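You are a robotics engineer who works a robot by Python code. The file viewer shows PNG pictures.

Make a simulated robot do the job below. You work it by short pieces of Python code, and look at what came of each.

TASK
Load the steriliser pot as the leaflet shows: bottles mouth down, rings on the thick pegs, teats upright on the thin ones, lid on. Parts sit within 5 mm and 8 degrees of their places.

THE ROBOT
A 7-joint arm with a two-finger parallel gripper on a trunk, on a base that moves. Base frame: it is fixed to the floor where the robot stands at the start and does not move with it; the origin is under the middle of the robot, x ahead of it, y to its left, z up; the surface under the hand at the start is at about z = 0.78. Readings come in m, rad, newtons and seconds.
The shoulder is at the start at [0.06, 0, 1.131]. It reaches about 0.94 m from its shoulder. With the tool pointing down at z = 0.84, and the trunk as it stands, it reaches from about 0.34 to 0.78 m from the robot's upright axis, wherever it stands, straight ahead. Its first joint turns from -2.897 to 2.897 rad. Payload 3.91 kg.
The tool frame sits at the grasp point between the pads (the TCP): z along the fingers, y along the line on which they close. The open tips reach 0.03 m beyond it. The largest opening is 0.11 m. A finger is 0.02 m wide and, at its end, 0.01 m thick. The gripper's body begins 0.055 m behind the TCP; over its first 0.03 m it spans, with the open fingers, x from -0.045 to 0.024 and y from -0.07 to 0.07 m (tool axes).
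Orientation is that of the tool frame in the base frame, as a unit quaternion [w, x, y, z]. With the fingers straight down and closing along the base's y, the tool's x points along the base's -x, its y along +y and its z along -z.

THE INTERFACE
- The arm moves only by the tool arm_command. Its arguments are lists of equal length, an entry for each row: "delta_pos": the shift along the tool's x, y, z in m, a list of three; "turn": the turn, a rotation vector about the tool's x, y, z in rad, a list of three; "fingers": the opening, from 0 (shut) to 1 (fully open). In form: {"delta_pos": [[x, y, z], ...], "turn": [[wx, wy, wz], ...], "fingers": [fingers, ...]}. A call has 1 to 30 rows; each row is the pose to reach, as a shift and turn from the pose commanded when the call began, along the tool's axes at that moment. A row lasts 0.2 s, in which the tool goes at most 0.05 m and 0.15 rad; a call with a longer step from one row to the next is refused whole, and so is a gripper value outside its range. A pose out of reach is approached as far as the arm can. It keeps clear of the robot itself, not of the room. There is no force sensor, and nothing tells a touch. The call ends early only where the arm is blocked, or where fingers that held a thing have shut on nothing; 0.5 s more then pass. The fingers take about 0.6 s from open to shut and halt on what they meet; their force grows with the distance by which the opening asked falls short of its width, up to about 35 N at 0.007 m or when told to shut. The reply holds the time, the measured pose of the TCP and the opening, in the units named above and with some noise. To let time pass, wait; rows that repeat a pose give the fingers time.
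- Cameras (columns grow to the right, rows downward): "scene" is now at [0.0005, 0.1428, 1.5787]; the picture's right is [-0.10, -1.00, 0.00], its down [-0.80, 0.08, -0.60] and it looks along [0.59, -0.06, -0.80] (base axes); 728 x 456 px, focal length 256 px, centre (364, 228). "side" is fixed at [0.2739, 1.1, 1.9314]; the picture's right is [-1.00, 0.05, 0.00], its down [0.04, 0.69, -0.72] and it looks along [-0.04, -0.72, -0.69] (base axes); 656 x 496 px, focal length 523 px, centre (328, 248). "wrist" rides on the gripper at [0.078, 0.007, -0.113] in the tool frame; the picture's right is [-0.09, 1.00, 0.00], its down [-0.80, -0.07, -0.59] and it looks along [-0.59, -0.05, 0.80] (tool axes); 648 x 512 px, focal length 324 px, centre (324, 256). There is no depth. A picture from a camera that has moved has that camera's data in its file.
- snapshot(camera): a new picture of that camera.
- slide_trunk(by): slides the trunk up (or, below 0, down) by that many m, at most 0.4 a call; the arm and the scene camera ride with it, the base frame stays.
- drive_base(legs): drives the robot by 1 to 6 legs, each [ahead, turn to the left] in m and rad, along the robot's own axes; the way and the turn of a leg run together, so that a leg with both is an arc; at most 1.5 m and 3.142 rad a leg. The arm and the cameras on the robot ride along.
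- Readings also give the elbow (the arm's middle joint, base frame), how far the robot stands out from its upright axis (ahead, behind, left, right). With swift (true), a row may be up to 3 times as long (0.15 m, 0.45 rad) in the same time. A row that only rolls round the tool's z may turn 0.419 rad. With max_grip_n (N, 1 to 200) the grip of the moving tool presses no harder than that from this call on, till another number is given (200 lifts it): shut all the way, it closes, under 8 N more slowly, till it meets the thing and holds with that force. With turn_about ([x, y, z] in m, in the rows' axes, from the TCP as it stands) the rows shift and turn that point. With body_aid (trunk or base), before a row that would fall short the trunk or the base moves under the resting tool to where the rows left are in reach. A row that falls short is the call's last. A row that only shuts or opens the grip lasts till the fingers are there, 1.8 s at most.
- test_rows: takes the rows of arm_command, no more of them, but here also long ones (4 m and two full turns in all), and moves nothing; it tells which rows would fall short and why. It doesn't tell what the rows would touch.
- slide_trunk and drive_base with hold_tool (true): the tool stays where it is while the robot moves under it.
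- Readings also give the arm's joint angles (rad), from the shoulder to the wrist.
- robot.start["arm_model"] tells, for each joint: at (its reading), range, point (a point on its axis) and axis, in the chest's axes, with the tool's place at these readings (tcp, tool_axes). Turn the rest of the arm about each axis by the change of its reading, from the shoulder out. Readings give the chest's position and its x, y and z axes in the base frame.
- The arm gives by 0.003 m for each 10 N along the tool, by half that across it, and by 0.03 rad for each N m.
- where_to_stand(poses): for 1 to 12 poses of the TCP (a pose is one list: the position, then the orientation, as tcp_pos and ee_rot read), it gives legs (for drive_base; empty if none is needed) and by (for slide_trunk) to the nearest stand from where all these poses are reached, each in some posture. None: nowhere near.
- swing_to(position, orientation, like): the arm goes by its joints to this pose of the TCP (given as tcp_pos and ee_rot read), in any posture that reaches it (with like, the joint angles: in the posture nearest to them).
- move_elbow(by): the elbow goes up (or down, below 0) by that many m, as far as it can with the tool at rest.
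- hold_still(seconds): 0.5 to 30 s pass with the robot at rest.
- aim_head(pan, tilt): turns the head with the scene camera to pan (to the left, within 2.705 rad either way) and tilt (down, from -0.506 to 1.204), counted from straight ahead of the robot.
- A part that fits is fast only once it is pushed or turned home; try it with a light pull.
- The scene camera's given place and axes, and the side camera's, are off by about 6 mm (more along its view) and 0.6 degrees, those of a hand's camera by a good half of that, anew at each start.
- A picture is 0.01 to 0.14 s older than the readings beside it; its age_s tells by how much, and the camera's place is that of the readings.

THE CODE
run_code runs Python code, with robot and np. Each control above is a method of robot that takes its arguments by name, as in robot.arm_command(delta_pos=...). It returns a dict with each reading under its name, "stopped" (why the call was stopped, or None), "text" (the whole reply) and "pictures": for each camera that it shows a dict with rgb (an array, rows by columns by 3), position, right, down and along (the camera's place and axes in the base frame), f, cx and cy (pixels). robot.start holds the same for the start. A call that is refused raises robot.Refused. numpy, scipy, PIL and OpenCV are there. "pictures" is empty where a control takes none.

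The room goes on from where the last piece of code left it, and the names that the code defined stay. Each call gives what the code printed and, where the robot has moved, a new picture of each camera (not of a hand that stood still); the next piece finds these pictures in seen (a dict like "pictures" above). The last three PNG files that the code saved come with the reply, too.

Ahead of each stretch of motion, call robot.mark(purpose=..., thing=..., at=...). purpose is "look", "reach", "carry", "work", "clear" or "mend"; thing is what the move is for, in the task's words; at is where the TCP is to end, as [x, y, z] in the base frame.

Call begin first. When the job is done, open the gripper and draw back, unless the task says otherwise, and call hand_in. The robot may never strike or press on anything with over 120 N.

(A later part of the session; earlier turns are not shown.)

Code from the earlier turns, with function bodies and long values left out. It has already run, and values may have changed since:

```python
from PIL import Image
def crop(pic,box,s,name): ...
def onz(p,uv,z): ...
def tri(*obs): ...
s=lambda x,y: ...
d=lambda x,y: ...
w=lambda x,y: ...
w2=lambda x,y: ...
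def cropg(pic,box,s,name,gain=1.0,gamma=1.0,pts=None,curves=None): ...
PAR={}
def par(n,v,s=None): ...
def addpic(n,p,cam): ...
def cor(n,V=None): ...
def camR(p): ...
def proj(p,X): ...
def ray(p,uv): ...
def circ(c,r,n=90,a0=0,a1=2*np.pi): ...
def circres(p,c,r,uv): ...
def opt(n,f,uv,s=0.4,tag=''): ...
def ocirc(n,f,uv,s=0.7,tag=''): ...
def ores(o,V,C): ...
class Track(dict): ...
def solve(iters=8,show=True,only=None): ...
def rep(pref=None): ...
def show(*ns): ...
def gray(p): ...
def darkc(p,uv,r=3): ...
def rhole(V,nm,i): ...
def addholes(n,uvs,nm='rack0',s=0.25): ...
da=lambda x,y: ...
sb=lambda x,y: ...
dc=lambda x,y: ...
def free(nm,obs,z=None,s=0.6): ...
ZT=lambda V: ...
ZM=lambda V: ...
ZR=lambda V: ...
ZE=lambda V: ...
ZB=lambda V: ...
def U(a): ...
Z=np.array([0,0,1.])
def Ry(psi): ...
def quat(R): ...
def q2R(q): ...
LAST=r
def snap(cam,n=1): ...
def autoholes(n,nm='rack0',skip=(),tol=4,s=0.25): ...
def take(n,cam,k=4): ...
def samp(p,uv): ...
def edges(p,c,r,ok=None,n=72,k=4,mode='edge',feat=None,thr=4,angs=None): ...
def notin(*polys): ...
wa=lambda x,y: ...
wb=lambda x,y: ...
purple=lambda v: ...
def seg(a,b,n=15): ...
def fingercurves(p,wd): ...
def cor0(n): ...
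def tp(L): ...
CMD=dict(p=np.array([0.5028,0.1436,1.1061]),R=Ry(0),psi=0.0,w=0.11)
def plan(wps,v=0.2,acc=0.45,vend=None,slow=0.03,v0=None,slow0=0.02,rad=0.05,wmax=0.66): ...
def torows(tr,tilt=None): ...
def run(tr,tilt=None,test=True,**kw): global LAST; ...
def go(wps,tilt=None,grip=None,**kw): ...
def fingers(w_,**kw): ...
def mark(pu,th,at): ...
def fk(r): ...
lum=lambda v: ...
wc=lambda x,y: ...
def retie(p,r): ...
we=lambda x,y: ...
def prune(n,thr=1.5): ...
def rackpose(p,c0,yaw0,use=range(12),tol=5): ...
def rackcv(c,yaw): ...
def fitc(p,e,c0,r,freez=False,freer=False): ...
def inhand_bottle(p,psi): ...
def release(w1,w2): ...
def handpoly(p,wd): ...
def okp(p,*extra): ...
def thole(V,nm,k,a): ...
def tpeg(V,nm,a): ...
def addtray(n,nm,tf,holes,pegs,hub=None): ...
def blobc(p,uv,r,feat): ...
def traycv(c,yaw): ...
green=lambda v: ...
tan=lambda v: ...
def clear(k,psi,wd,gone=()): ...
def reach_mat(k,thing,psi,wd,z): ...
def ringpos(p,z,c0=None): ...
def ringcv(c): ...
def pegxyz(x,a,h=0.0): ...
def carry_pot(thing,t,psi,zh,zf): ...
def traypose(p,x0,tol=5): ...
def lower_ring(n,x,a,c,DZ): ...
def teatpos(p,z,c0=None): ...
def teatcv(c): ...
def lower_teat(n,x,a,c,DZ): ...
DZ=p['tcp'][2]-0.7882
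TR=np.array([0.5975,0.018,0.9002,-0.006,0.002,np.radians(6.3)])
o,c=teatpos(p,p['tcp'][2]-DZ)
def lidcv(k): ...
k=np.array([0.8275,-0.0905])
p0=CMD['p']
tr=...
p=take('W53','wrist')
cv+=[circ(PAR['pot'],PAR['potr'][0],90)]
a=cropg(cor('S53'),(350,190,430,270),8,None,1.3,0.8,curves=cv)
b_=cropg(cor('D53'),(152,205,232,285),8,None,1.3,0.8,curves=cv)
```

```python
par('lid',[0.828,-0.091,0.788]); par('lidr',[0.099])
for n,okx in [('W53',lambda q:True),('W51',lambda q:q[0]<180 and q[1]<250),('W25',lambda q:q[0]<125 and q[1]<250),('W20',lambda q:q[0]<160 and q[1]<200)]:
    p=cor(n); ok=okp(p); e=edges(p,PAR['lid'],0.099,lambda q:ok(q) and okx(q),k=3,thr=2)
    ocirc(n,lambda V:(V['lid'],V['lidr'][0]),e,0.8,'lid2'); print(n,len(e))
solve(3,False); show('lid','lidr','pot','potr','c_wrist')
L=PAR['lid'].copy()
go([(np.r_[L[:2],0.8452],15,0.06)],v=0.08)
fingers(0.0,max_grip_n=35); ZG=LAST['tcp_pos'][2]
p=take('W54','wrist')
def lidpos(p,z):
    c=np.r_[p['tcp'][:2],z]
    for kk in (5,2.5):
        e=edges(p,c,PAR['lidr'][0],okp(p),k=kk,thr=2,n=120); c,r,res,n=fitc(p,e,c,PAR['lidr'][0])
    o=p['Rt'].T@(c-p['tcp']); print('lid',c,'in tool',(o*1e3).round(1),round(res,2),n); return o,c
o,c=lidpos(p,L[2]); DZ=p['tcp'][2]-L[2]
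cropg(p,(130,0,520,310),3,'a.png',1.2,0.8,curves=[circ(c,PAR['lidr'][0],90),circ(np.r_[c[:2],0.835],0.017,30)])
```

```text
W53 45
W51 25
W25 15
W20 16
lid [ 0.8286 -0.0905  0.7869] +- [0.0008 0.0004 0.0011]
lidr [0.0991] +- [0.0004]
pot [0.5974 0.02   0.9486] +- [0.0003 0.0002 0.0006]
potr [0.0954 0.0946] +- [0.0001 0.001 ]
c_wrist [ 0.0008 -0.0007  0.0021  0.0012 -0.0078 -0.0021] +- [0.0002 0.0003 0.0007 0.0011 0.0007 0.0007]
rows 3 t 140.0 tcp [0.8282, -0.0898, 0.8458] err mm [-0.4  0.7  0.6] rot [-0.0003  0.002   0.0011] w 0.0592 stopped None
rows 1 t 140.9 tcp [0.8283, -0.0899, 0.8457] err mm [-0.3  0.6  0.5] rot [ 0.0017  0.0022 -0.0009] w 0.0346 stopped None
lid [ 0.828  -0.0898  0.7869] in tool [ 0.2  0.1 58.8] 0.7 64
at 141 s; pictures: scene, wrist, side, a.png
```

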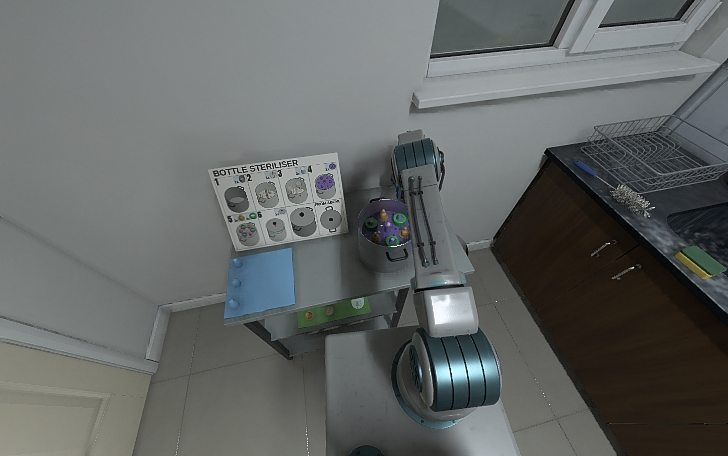

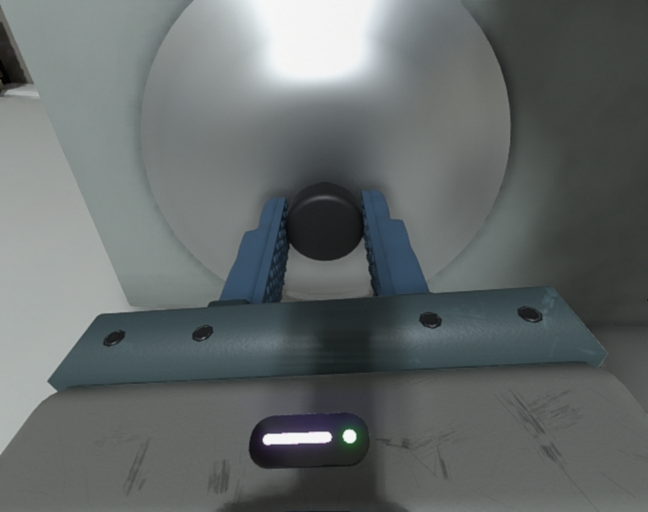

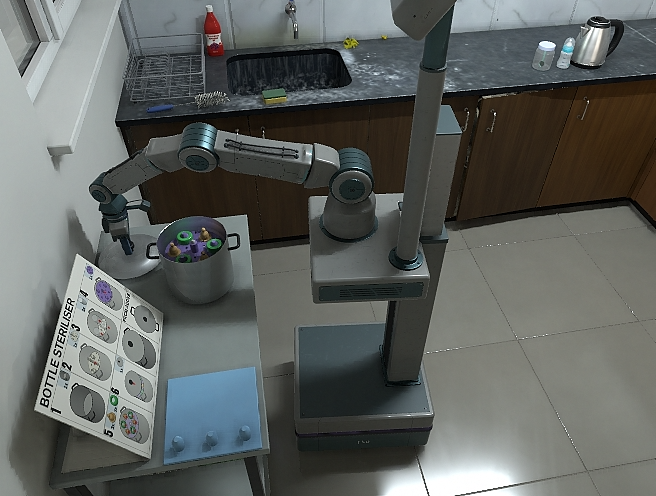

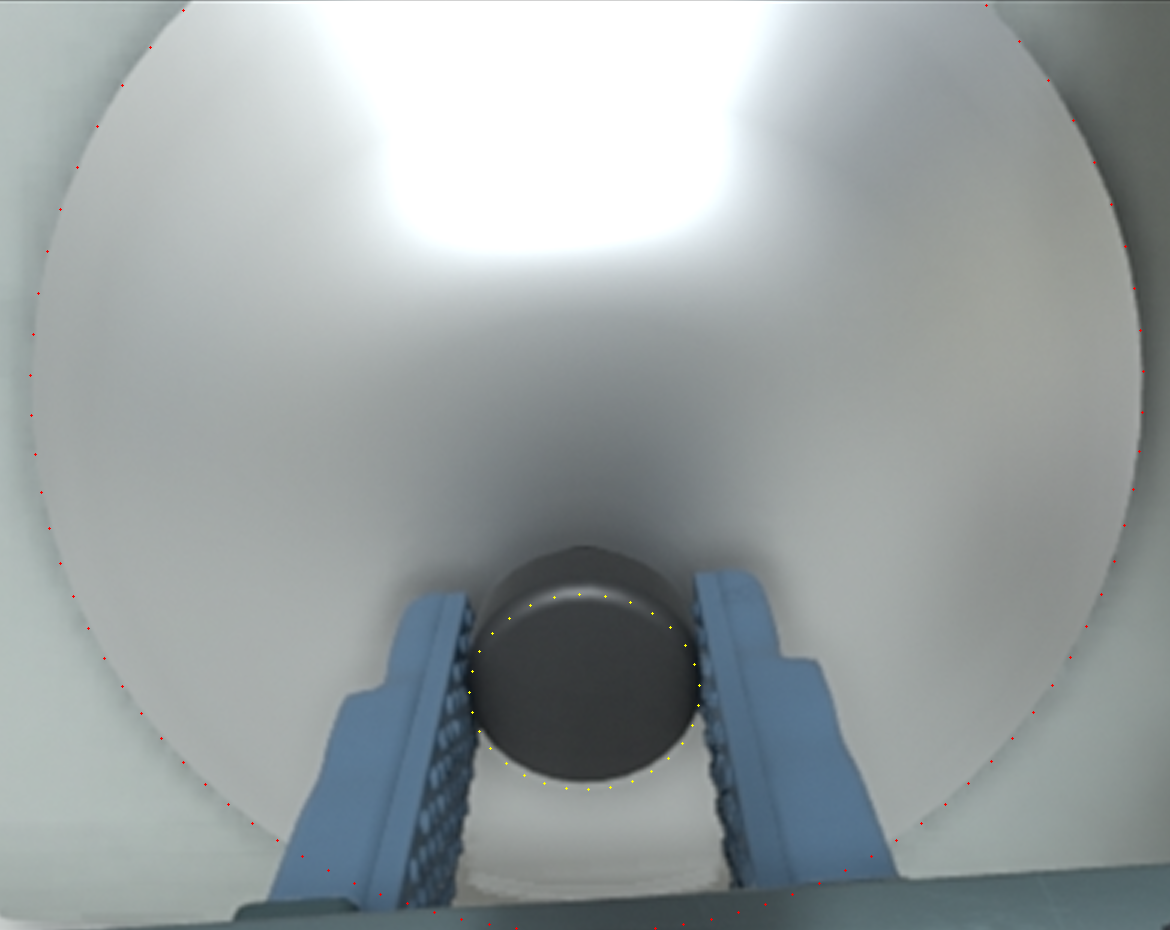

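```python
t=PAR['pot'][:2]-(Ry(15)@o)[:2]; p0=CMD['p']
mark('carry','lid',np.r_[t,1.009])
go([(np.r_[p0[:2],0.88],15,0,0.02),([0.80,-0.112,0.95],15,0,0.03),([0.79,-0.11,1.058],15,0,(0.04,0.05)),(np.r_[t,1.058],15,0,(0.06,0.025)),(np.r_[t,1.021],15,0)],v=0.17,v0=0.07,vend=0.05,slow=0.015)
p=take('W55','wrist'); o,c=lidpos(p,p['tcp'][2]-DZ); print(c[:2]-PAR['pot'][:2])
take('S55','scene'); take('D55','side')
cropg(p,(130,0,520,310),3,'a.png',1.2,0.8,curves=[circ(c,PAR['lidr'][0],90),circ(c+Z*0.047,0.017,30)])
cv=[circ(c,PAR['lidr'][0],60),circ(PAR['pot'],PAR['potr'][0],60)]
a=cropg(cor('S55'),(348,185,428,265),8,None,1.3,0.8,curves=cv); b_=cropg(cor('D55'),(152,200,232,280),8,None,1.3,0.8,curves=cv)
Image.fromarray(np.hstack([a,b_])).save('b.png')
```

```text
rows 17 t 144.7 tcp [0.5968, 0.018, 1.0222] err mm [-0.8 -1.9  1.2] rot [ 0.0017  0.0022 -0.0009] w 0.0346 stopped None
lid [0.5964 0.0181 0.9634] in tool [ 0.2  0.1 58.8] 0.69 63
[-0.0011 -0.0019]
at 145 s; pictures: scene, wrist, side, a.png, b.png
```

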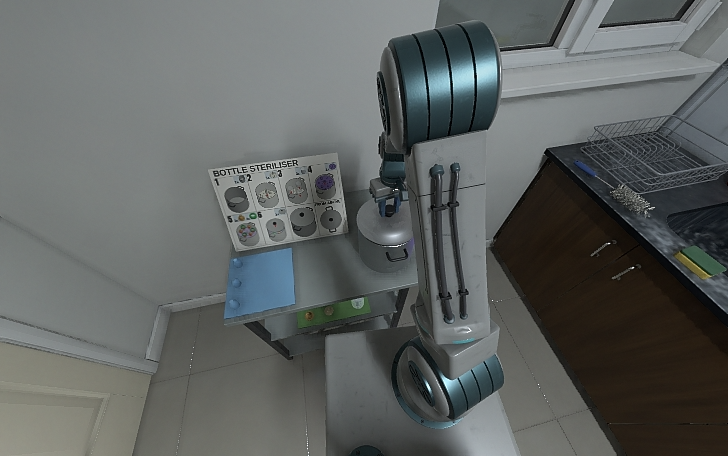

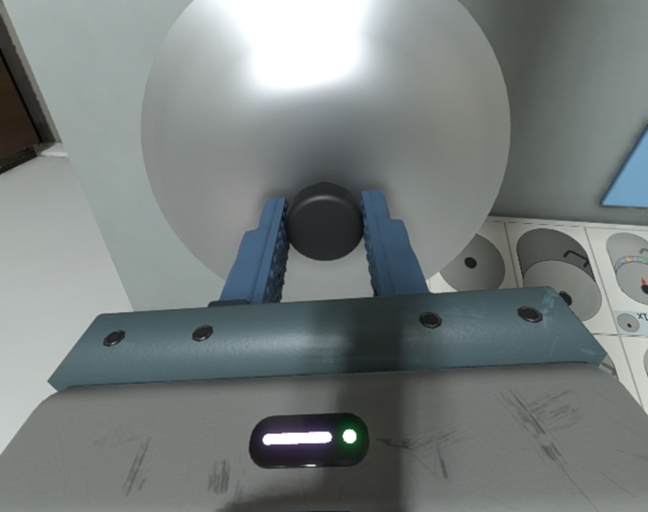

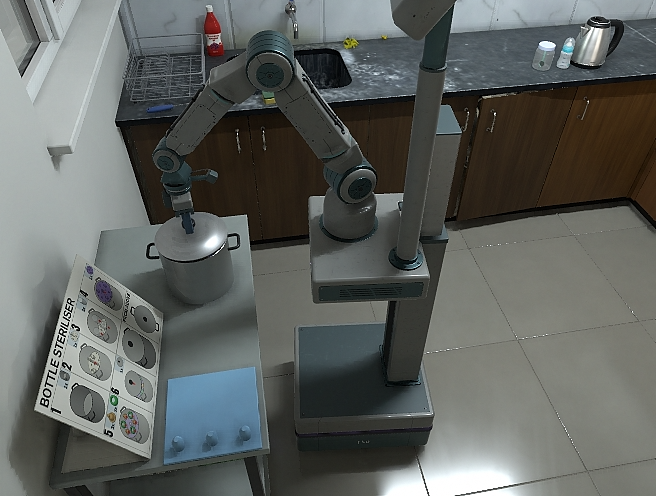

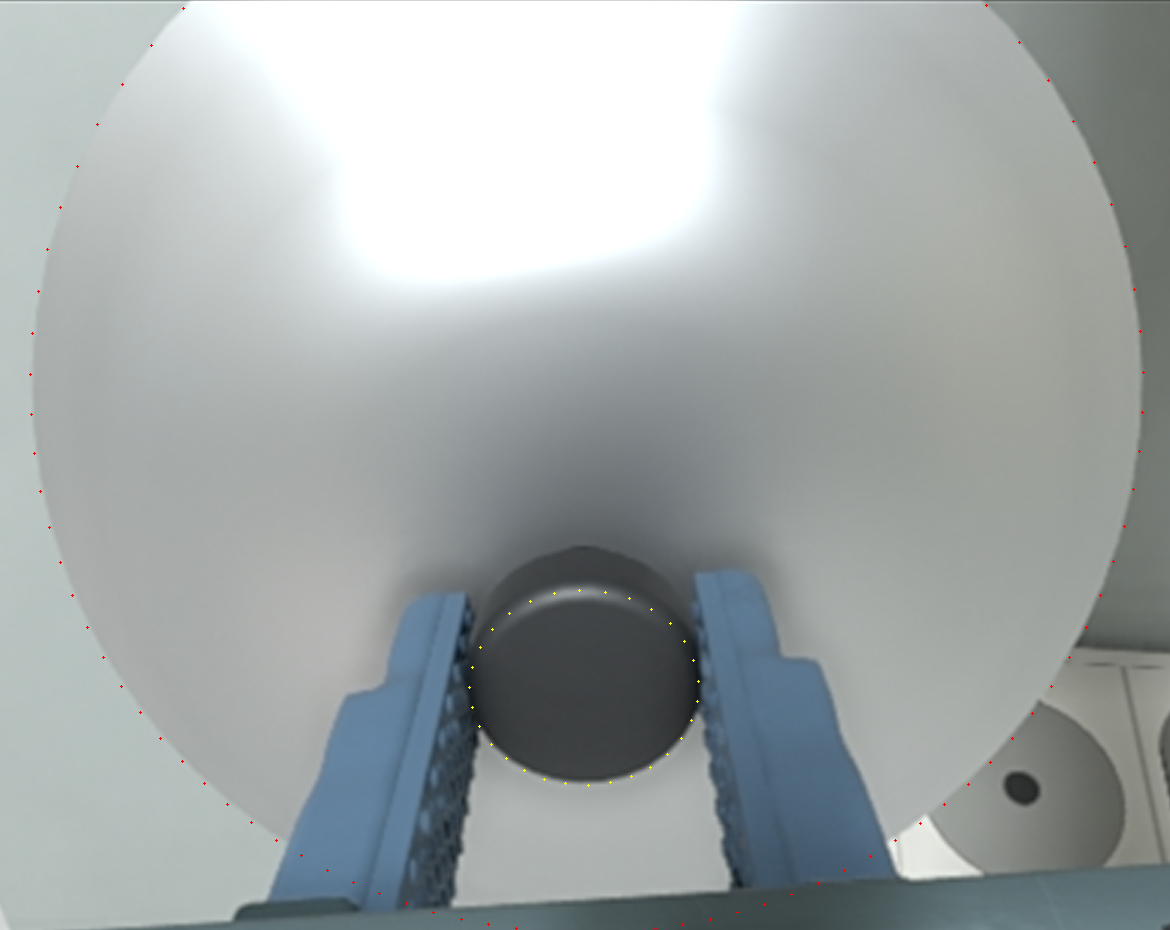

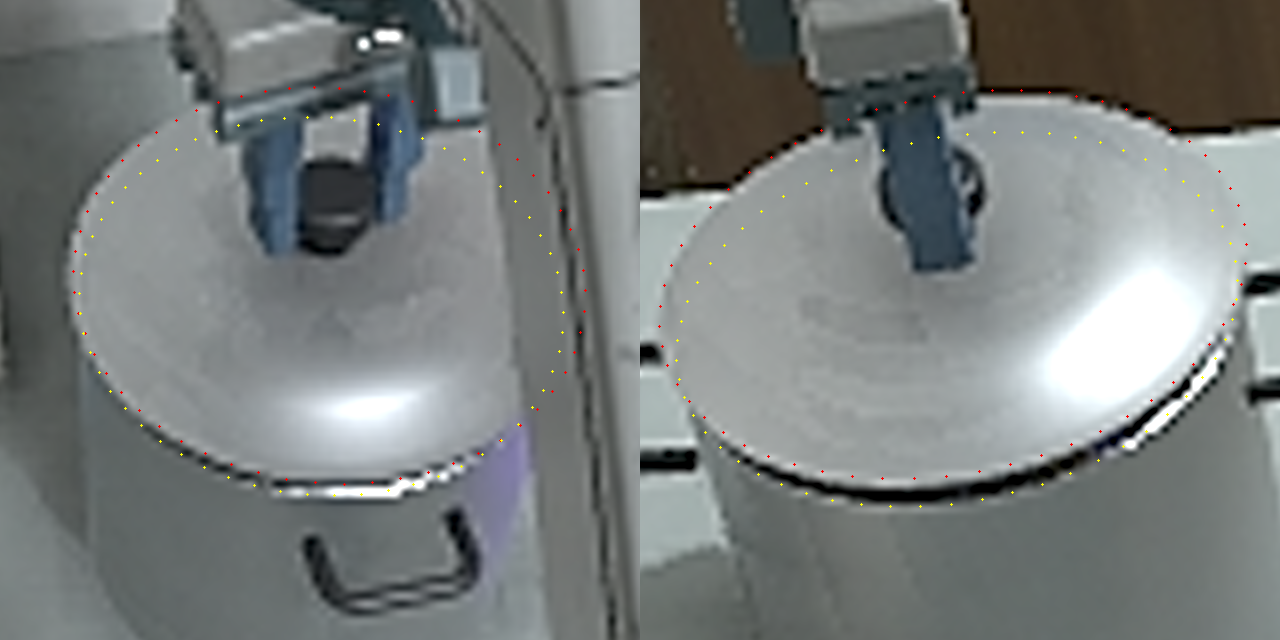

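```python
t=CMD['p'][:2]+[0.0008,0.0017]
go([(np.r_[t,1.017],15,0,0.002),(np.r_[t,1.0075],15,0)],v=0.016)
p=take('W56','wrist'); o,c=lidpos(p,p['tcp'][2]-DZ); print(c[:2]-PAR['pot'][:2])
take('S56','scene'); take('D56','side')
cv=[circ(np.r_[PAR['pot'][:2],0.9495],PAR['lidr'][0],60)]
a=cropg(cor('S56'),(348,185,428,265),8,None,1.3,0.8,curves=cv); b_=cropg(cor('D56'),(152,200,232,280),8,None,1.3,0.8,curves=cv)
Image.fromarray(np.hstack([a,b_])).save('b.png')
```

```text
rows 5 t 145.9 tcp [0.5986, 0.0211, 1.0094] err mm [ 0.2 -0.5  1.9] rot [ 0.0017  0.0022 -0.0009] w 0.0346 stopped None
lid [0.5982 0.0213 0.9506] in tool [ 0.2  0.1 58.8] 0.68 63
[0.0008 0.0013]
at 146 s; pictures: scene, wrist, side, b.png
```

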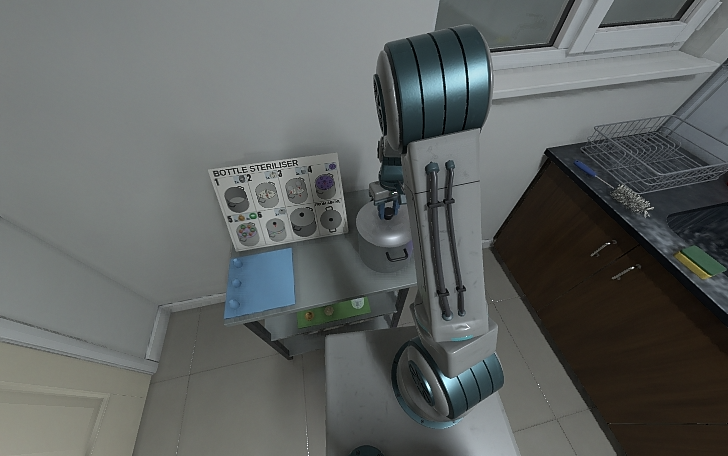

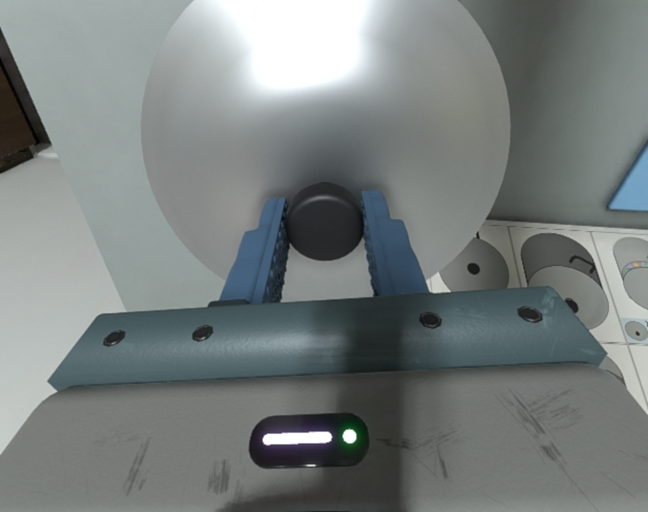

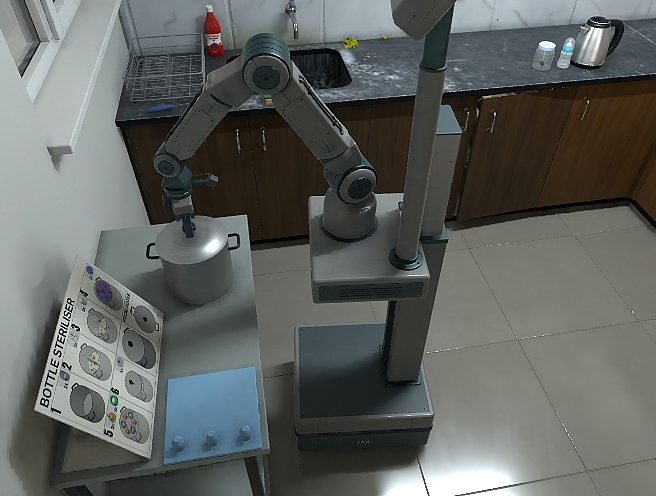

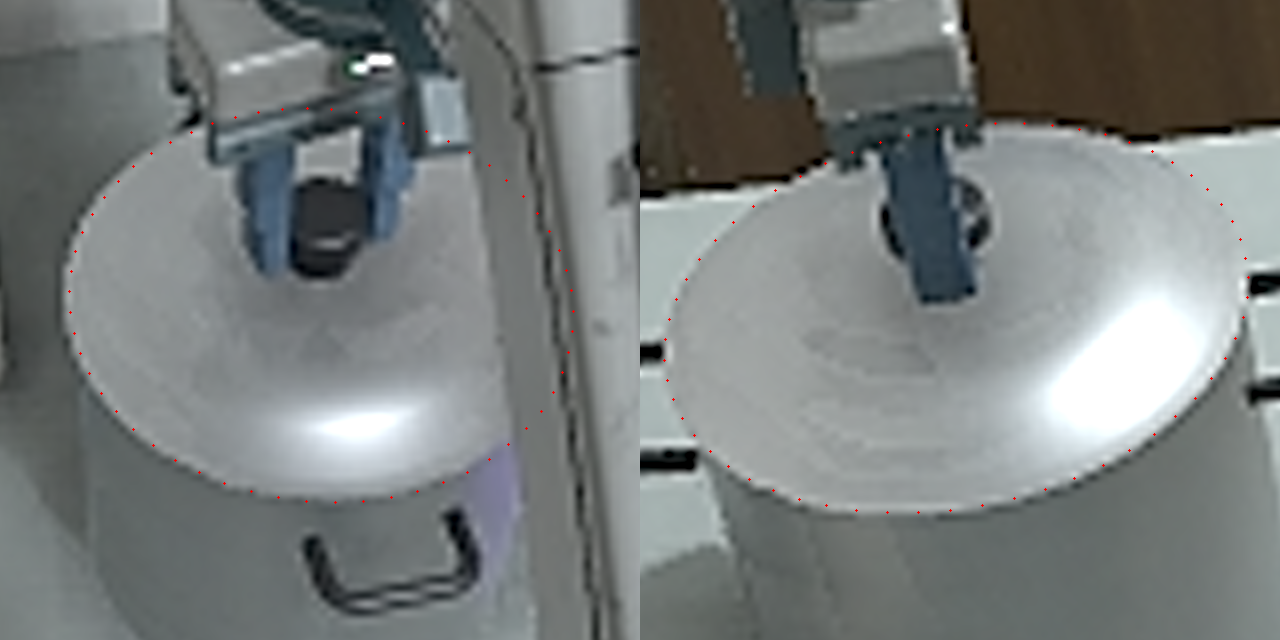

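```python
t=CMD['p'][:2]+[-0.0004,-0.0007]
mark('work','lid',np.r_[t,1.008])
go([(np.r_[t,1.004],15,0)],v=0.012)
p=take('W57','wrist'); o,c=lidpos(p,p['tcp'][2]-DZ); print(c[:2]-PAR['pot'][:2])
```

```text
rows 2 t 146.6 tcp [0.5983, 0.0211, 1.0094] err mm [0.3 0.2 5.4] rot [ 0.002   0.0003 -0.0009] w 0.0346 stopped None
lid [0.598  0.0212 0.9506] in tool [ 0.3  0.1 58.8] 0.66 63
[0.0005 0.0012]
at 147 s; pictures: scene, wrist, side
```

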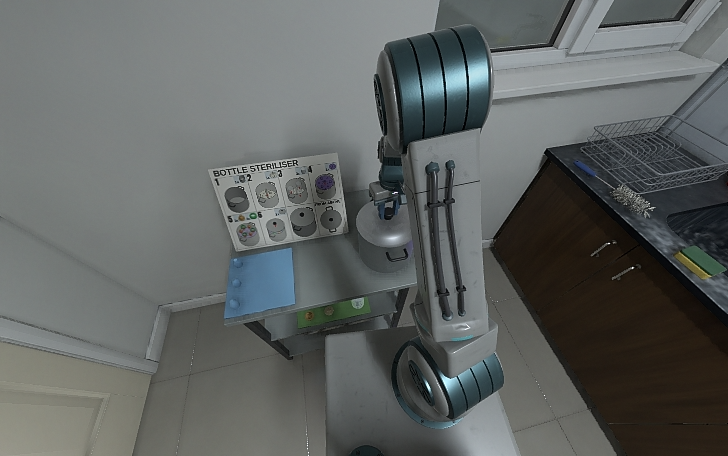

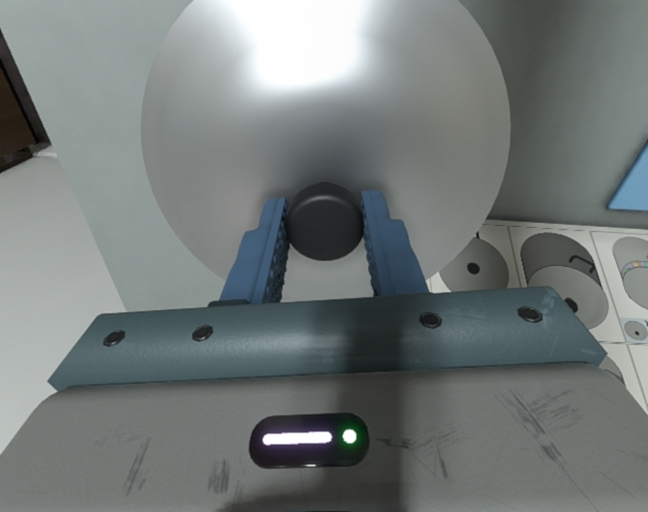

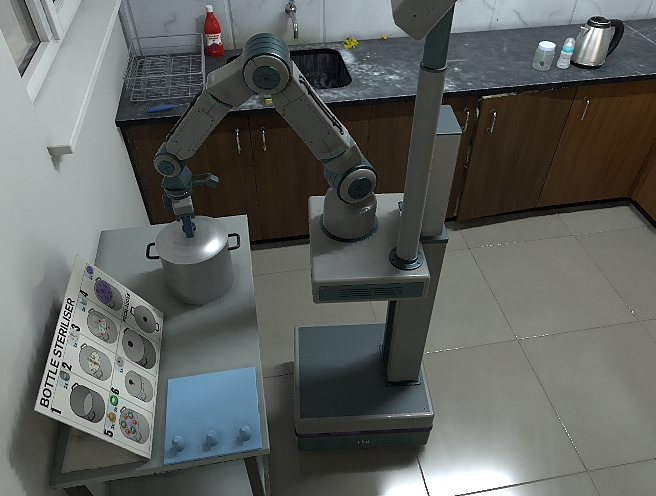

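```python
end=np.array([0.55,0.045,1.14])
mark('clear','lid',end)
q=np.array([0.5982,0.021,1.0088])
run([(q,15,0.0),(q,15,0.05),(q,15,0.07)],test=False)
go([(np.r_[q[:2],1.10],15,0.11,(0.04,0.04)),(end,15,0.11)],v=0.18)
p=take('W58','wrist'); take('S58','scene'); take('D58','side')
c=np.r_[PAR['pot'][:2],0.9503]
e=edges(p,c,PAR['lidr'][0],okp(p),k=4,thr=2,n=120); print(fitc(p,e,c,PAR['lidr'][0],freez=True),PAR['pot'])
cv=[circ(c,PAR['lidr'][0],60),circ(c+Z*0.047,0.017,20)]
a=cropg(cor('S58'),(348,185,428,275),8,None,1.3,0.8,curves=cv); b_=cropg(cor('D58'),(145,200,245,290),8,None,1.3,0.8,curves=cv)
Image.fromarray(np.hstack([a,b_])).save('b.png')
cropg(p,(130,40,450,310),3,'a.png',curves=cv)
```

```text
rows 3 t 147.5 tcp [0.5993, 0.021, 1.0087] err mm [ 1.1  0.  -0.1] rot [ 0.0022 -0.0017 -0.0012] w 0.0695 stopped None
rows 7 t 149.3 tcp [0.5488, 0.0446, 1.141] err mm [-1.2 -0.4  1. ] rot [ 0.0045 -0.0034 -0.0009] w 0.1096 stopped None
(array([0.5971, 0.0217, 0.9503]), np.float64(0.09914631208339326), 0.13449559095993063, 103) [0.5974 0.02   0.9486]
at 149 s; pictures: scene, wrist, side, b.png, a.png
```

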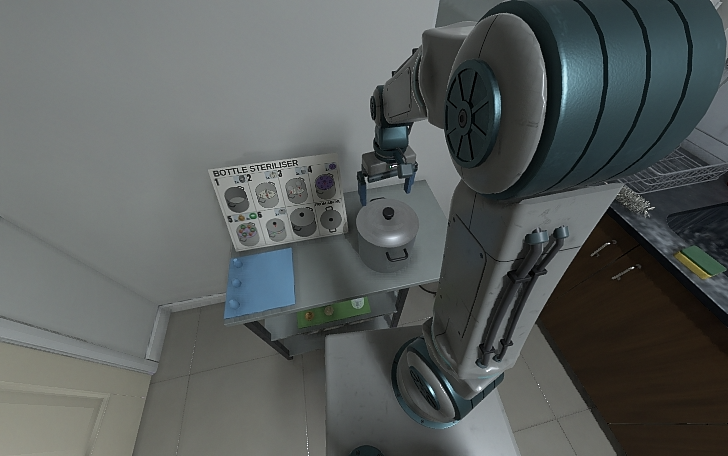

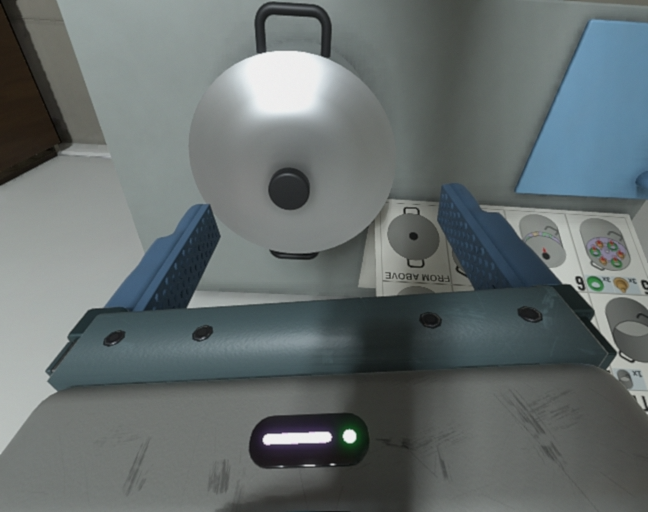

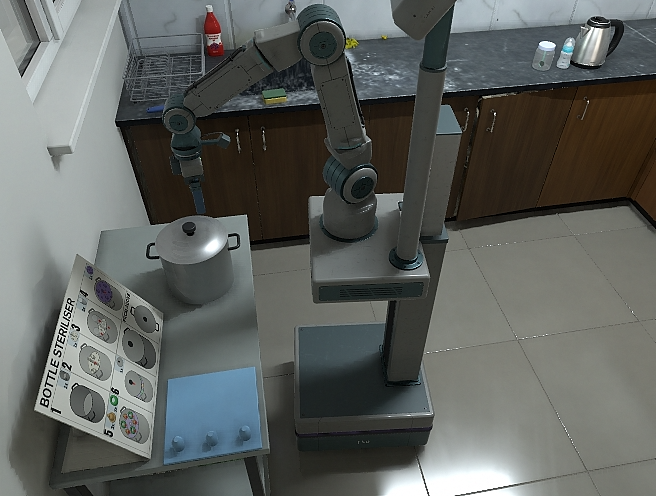

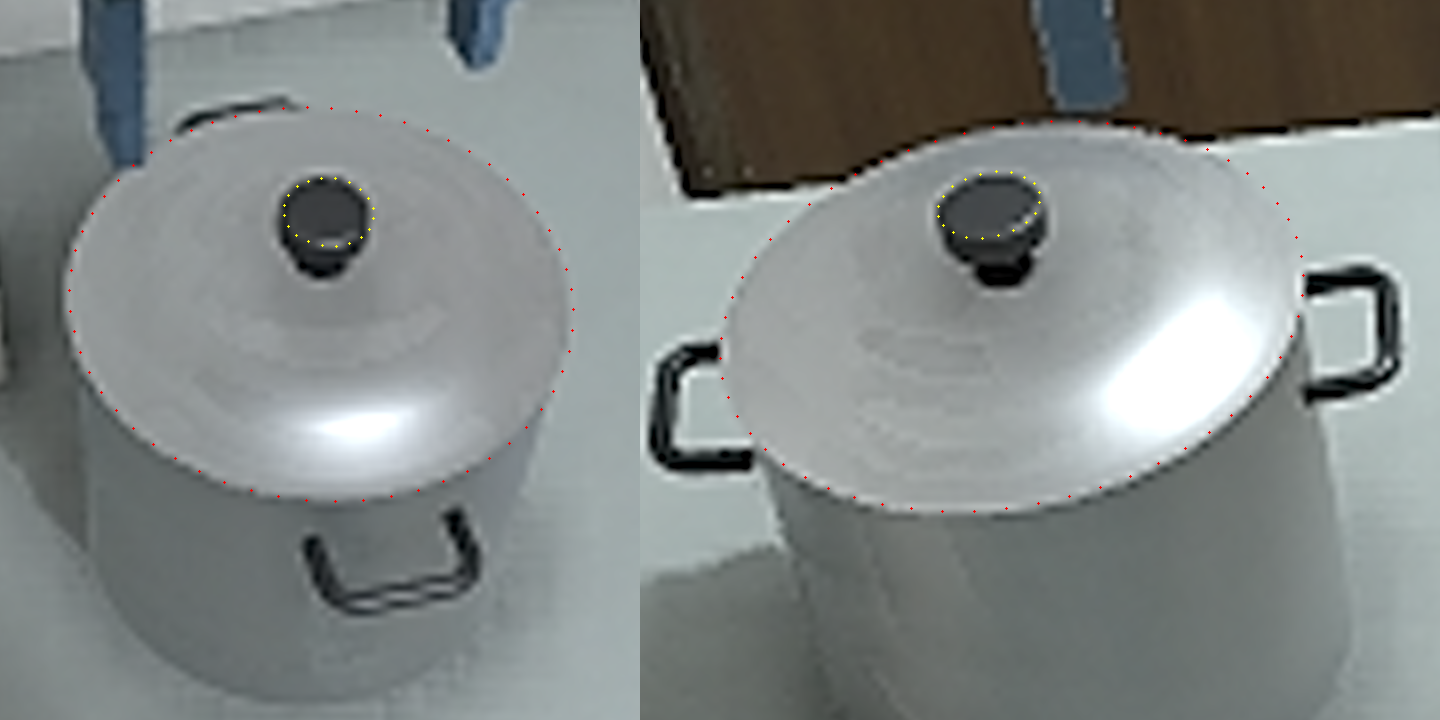

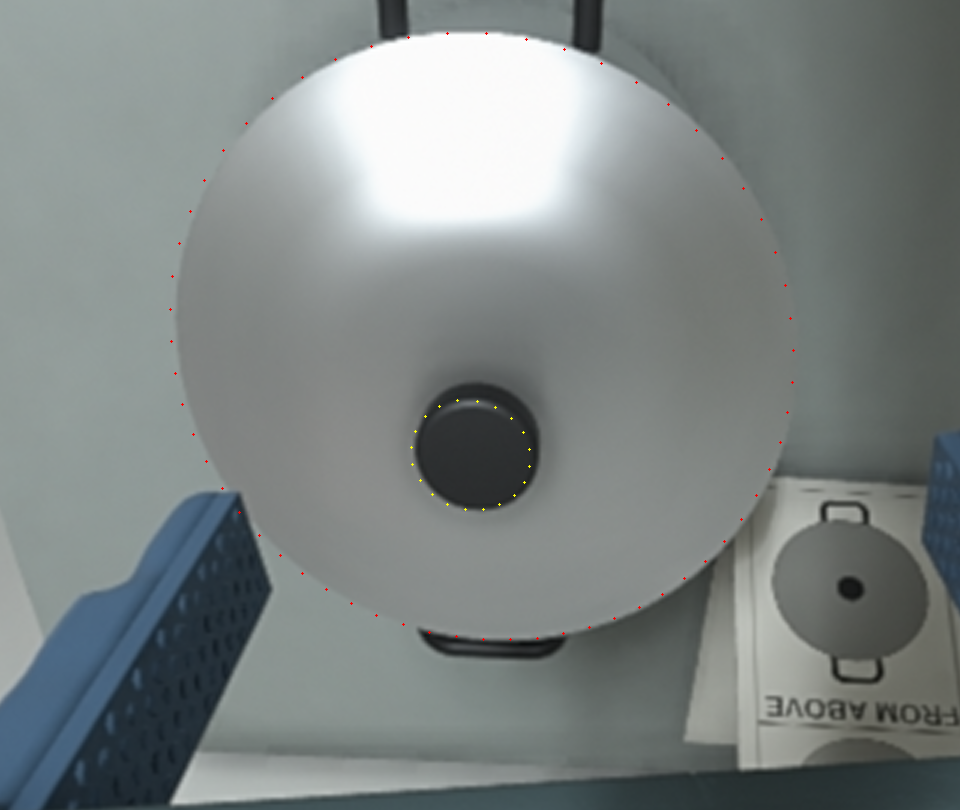

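Request:
hand_in()

```text
Handed in.
```

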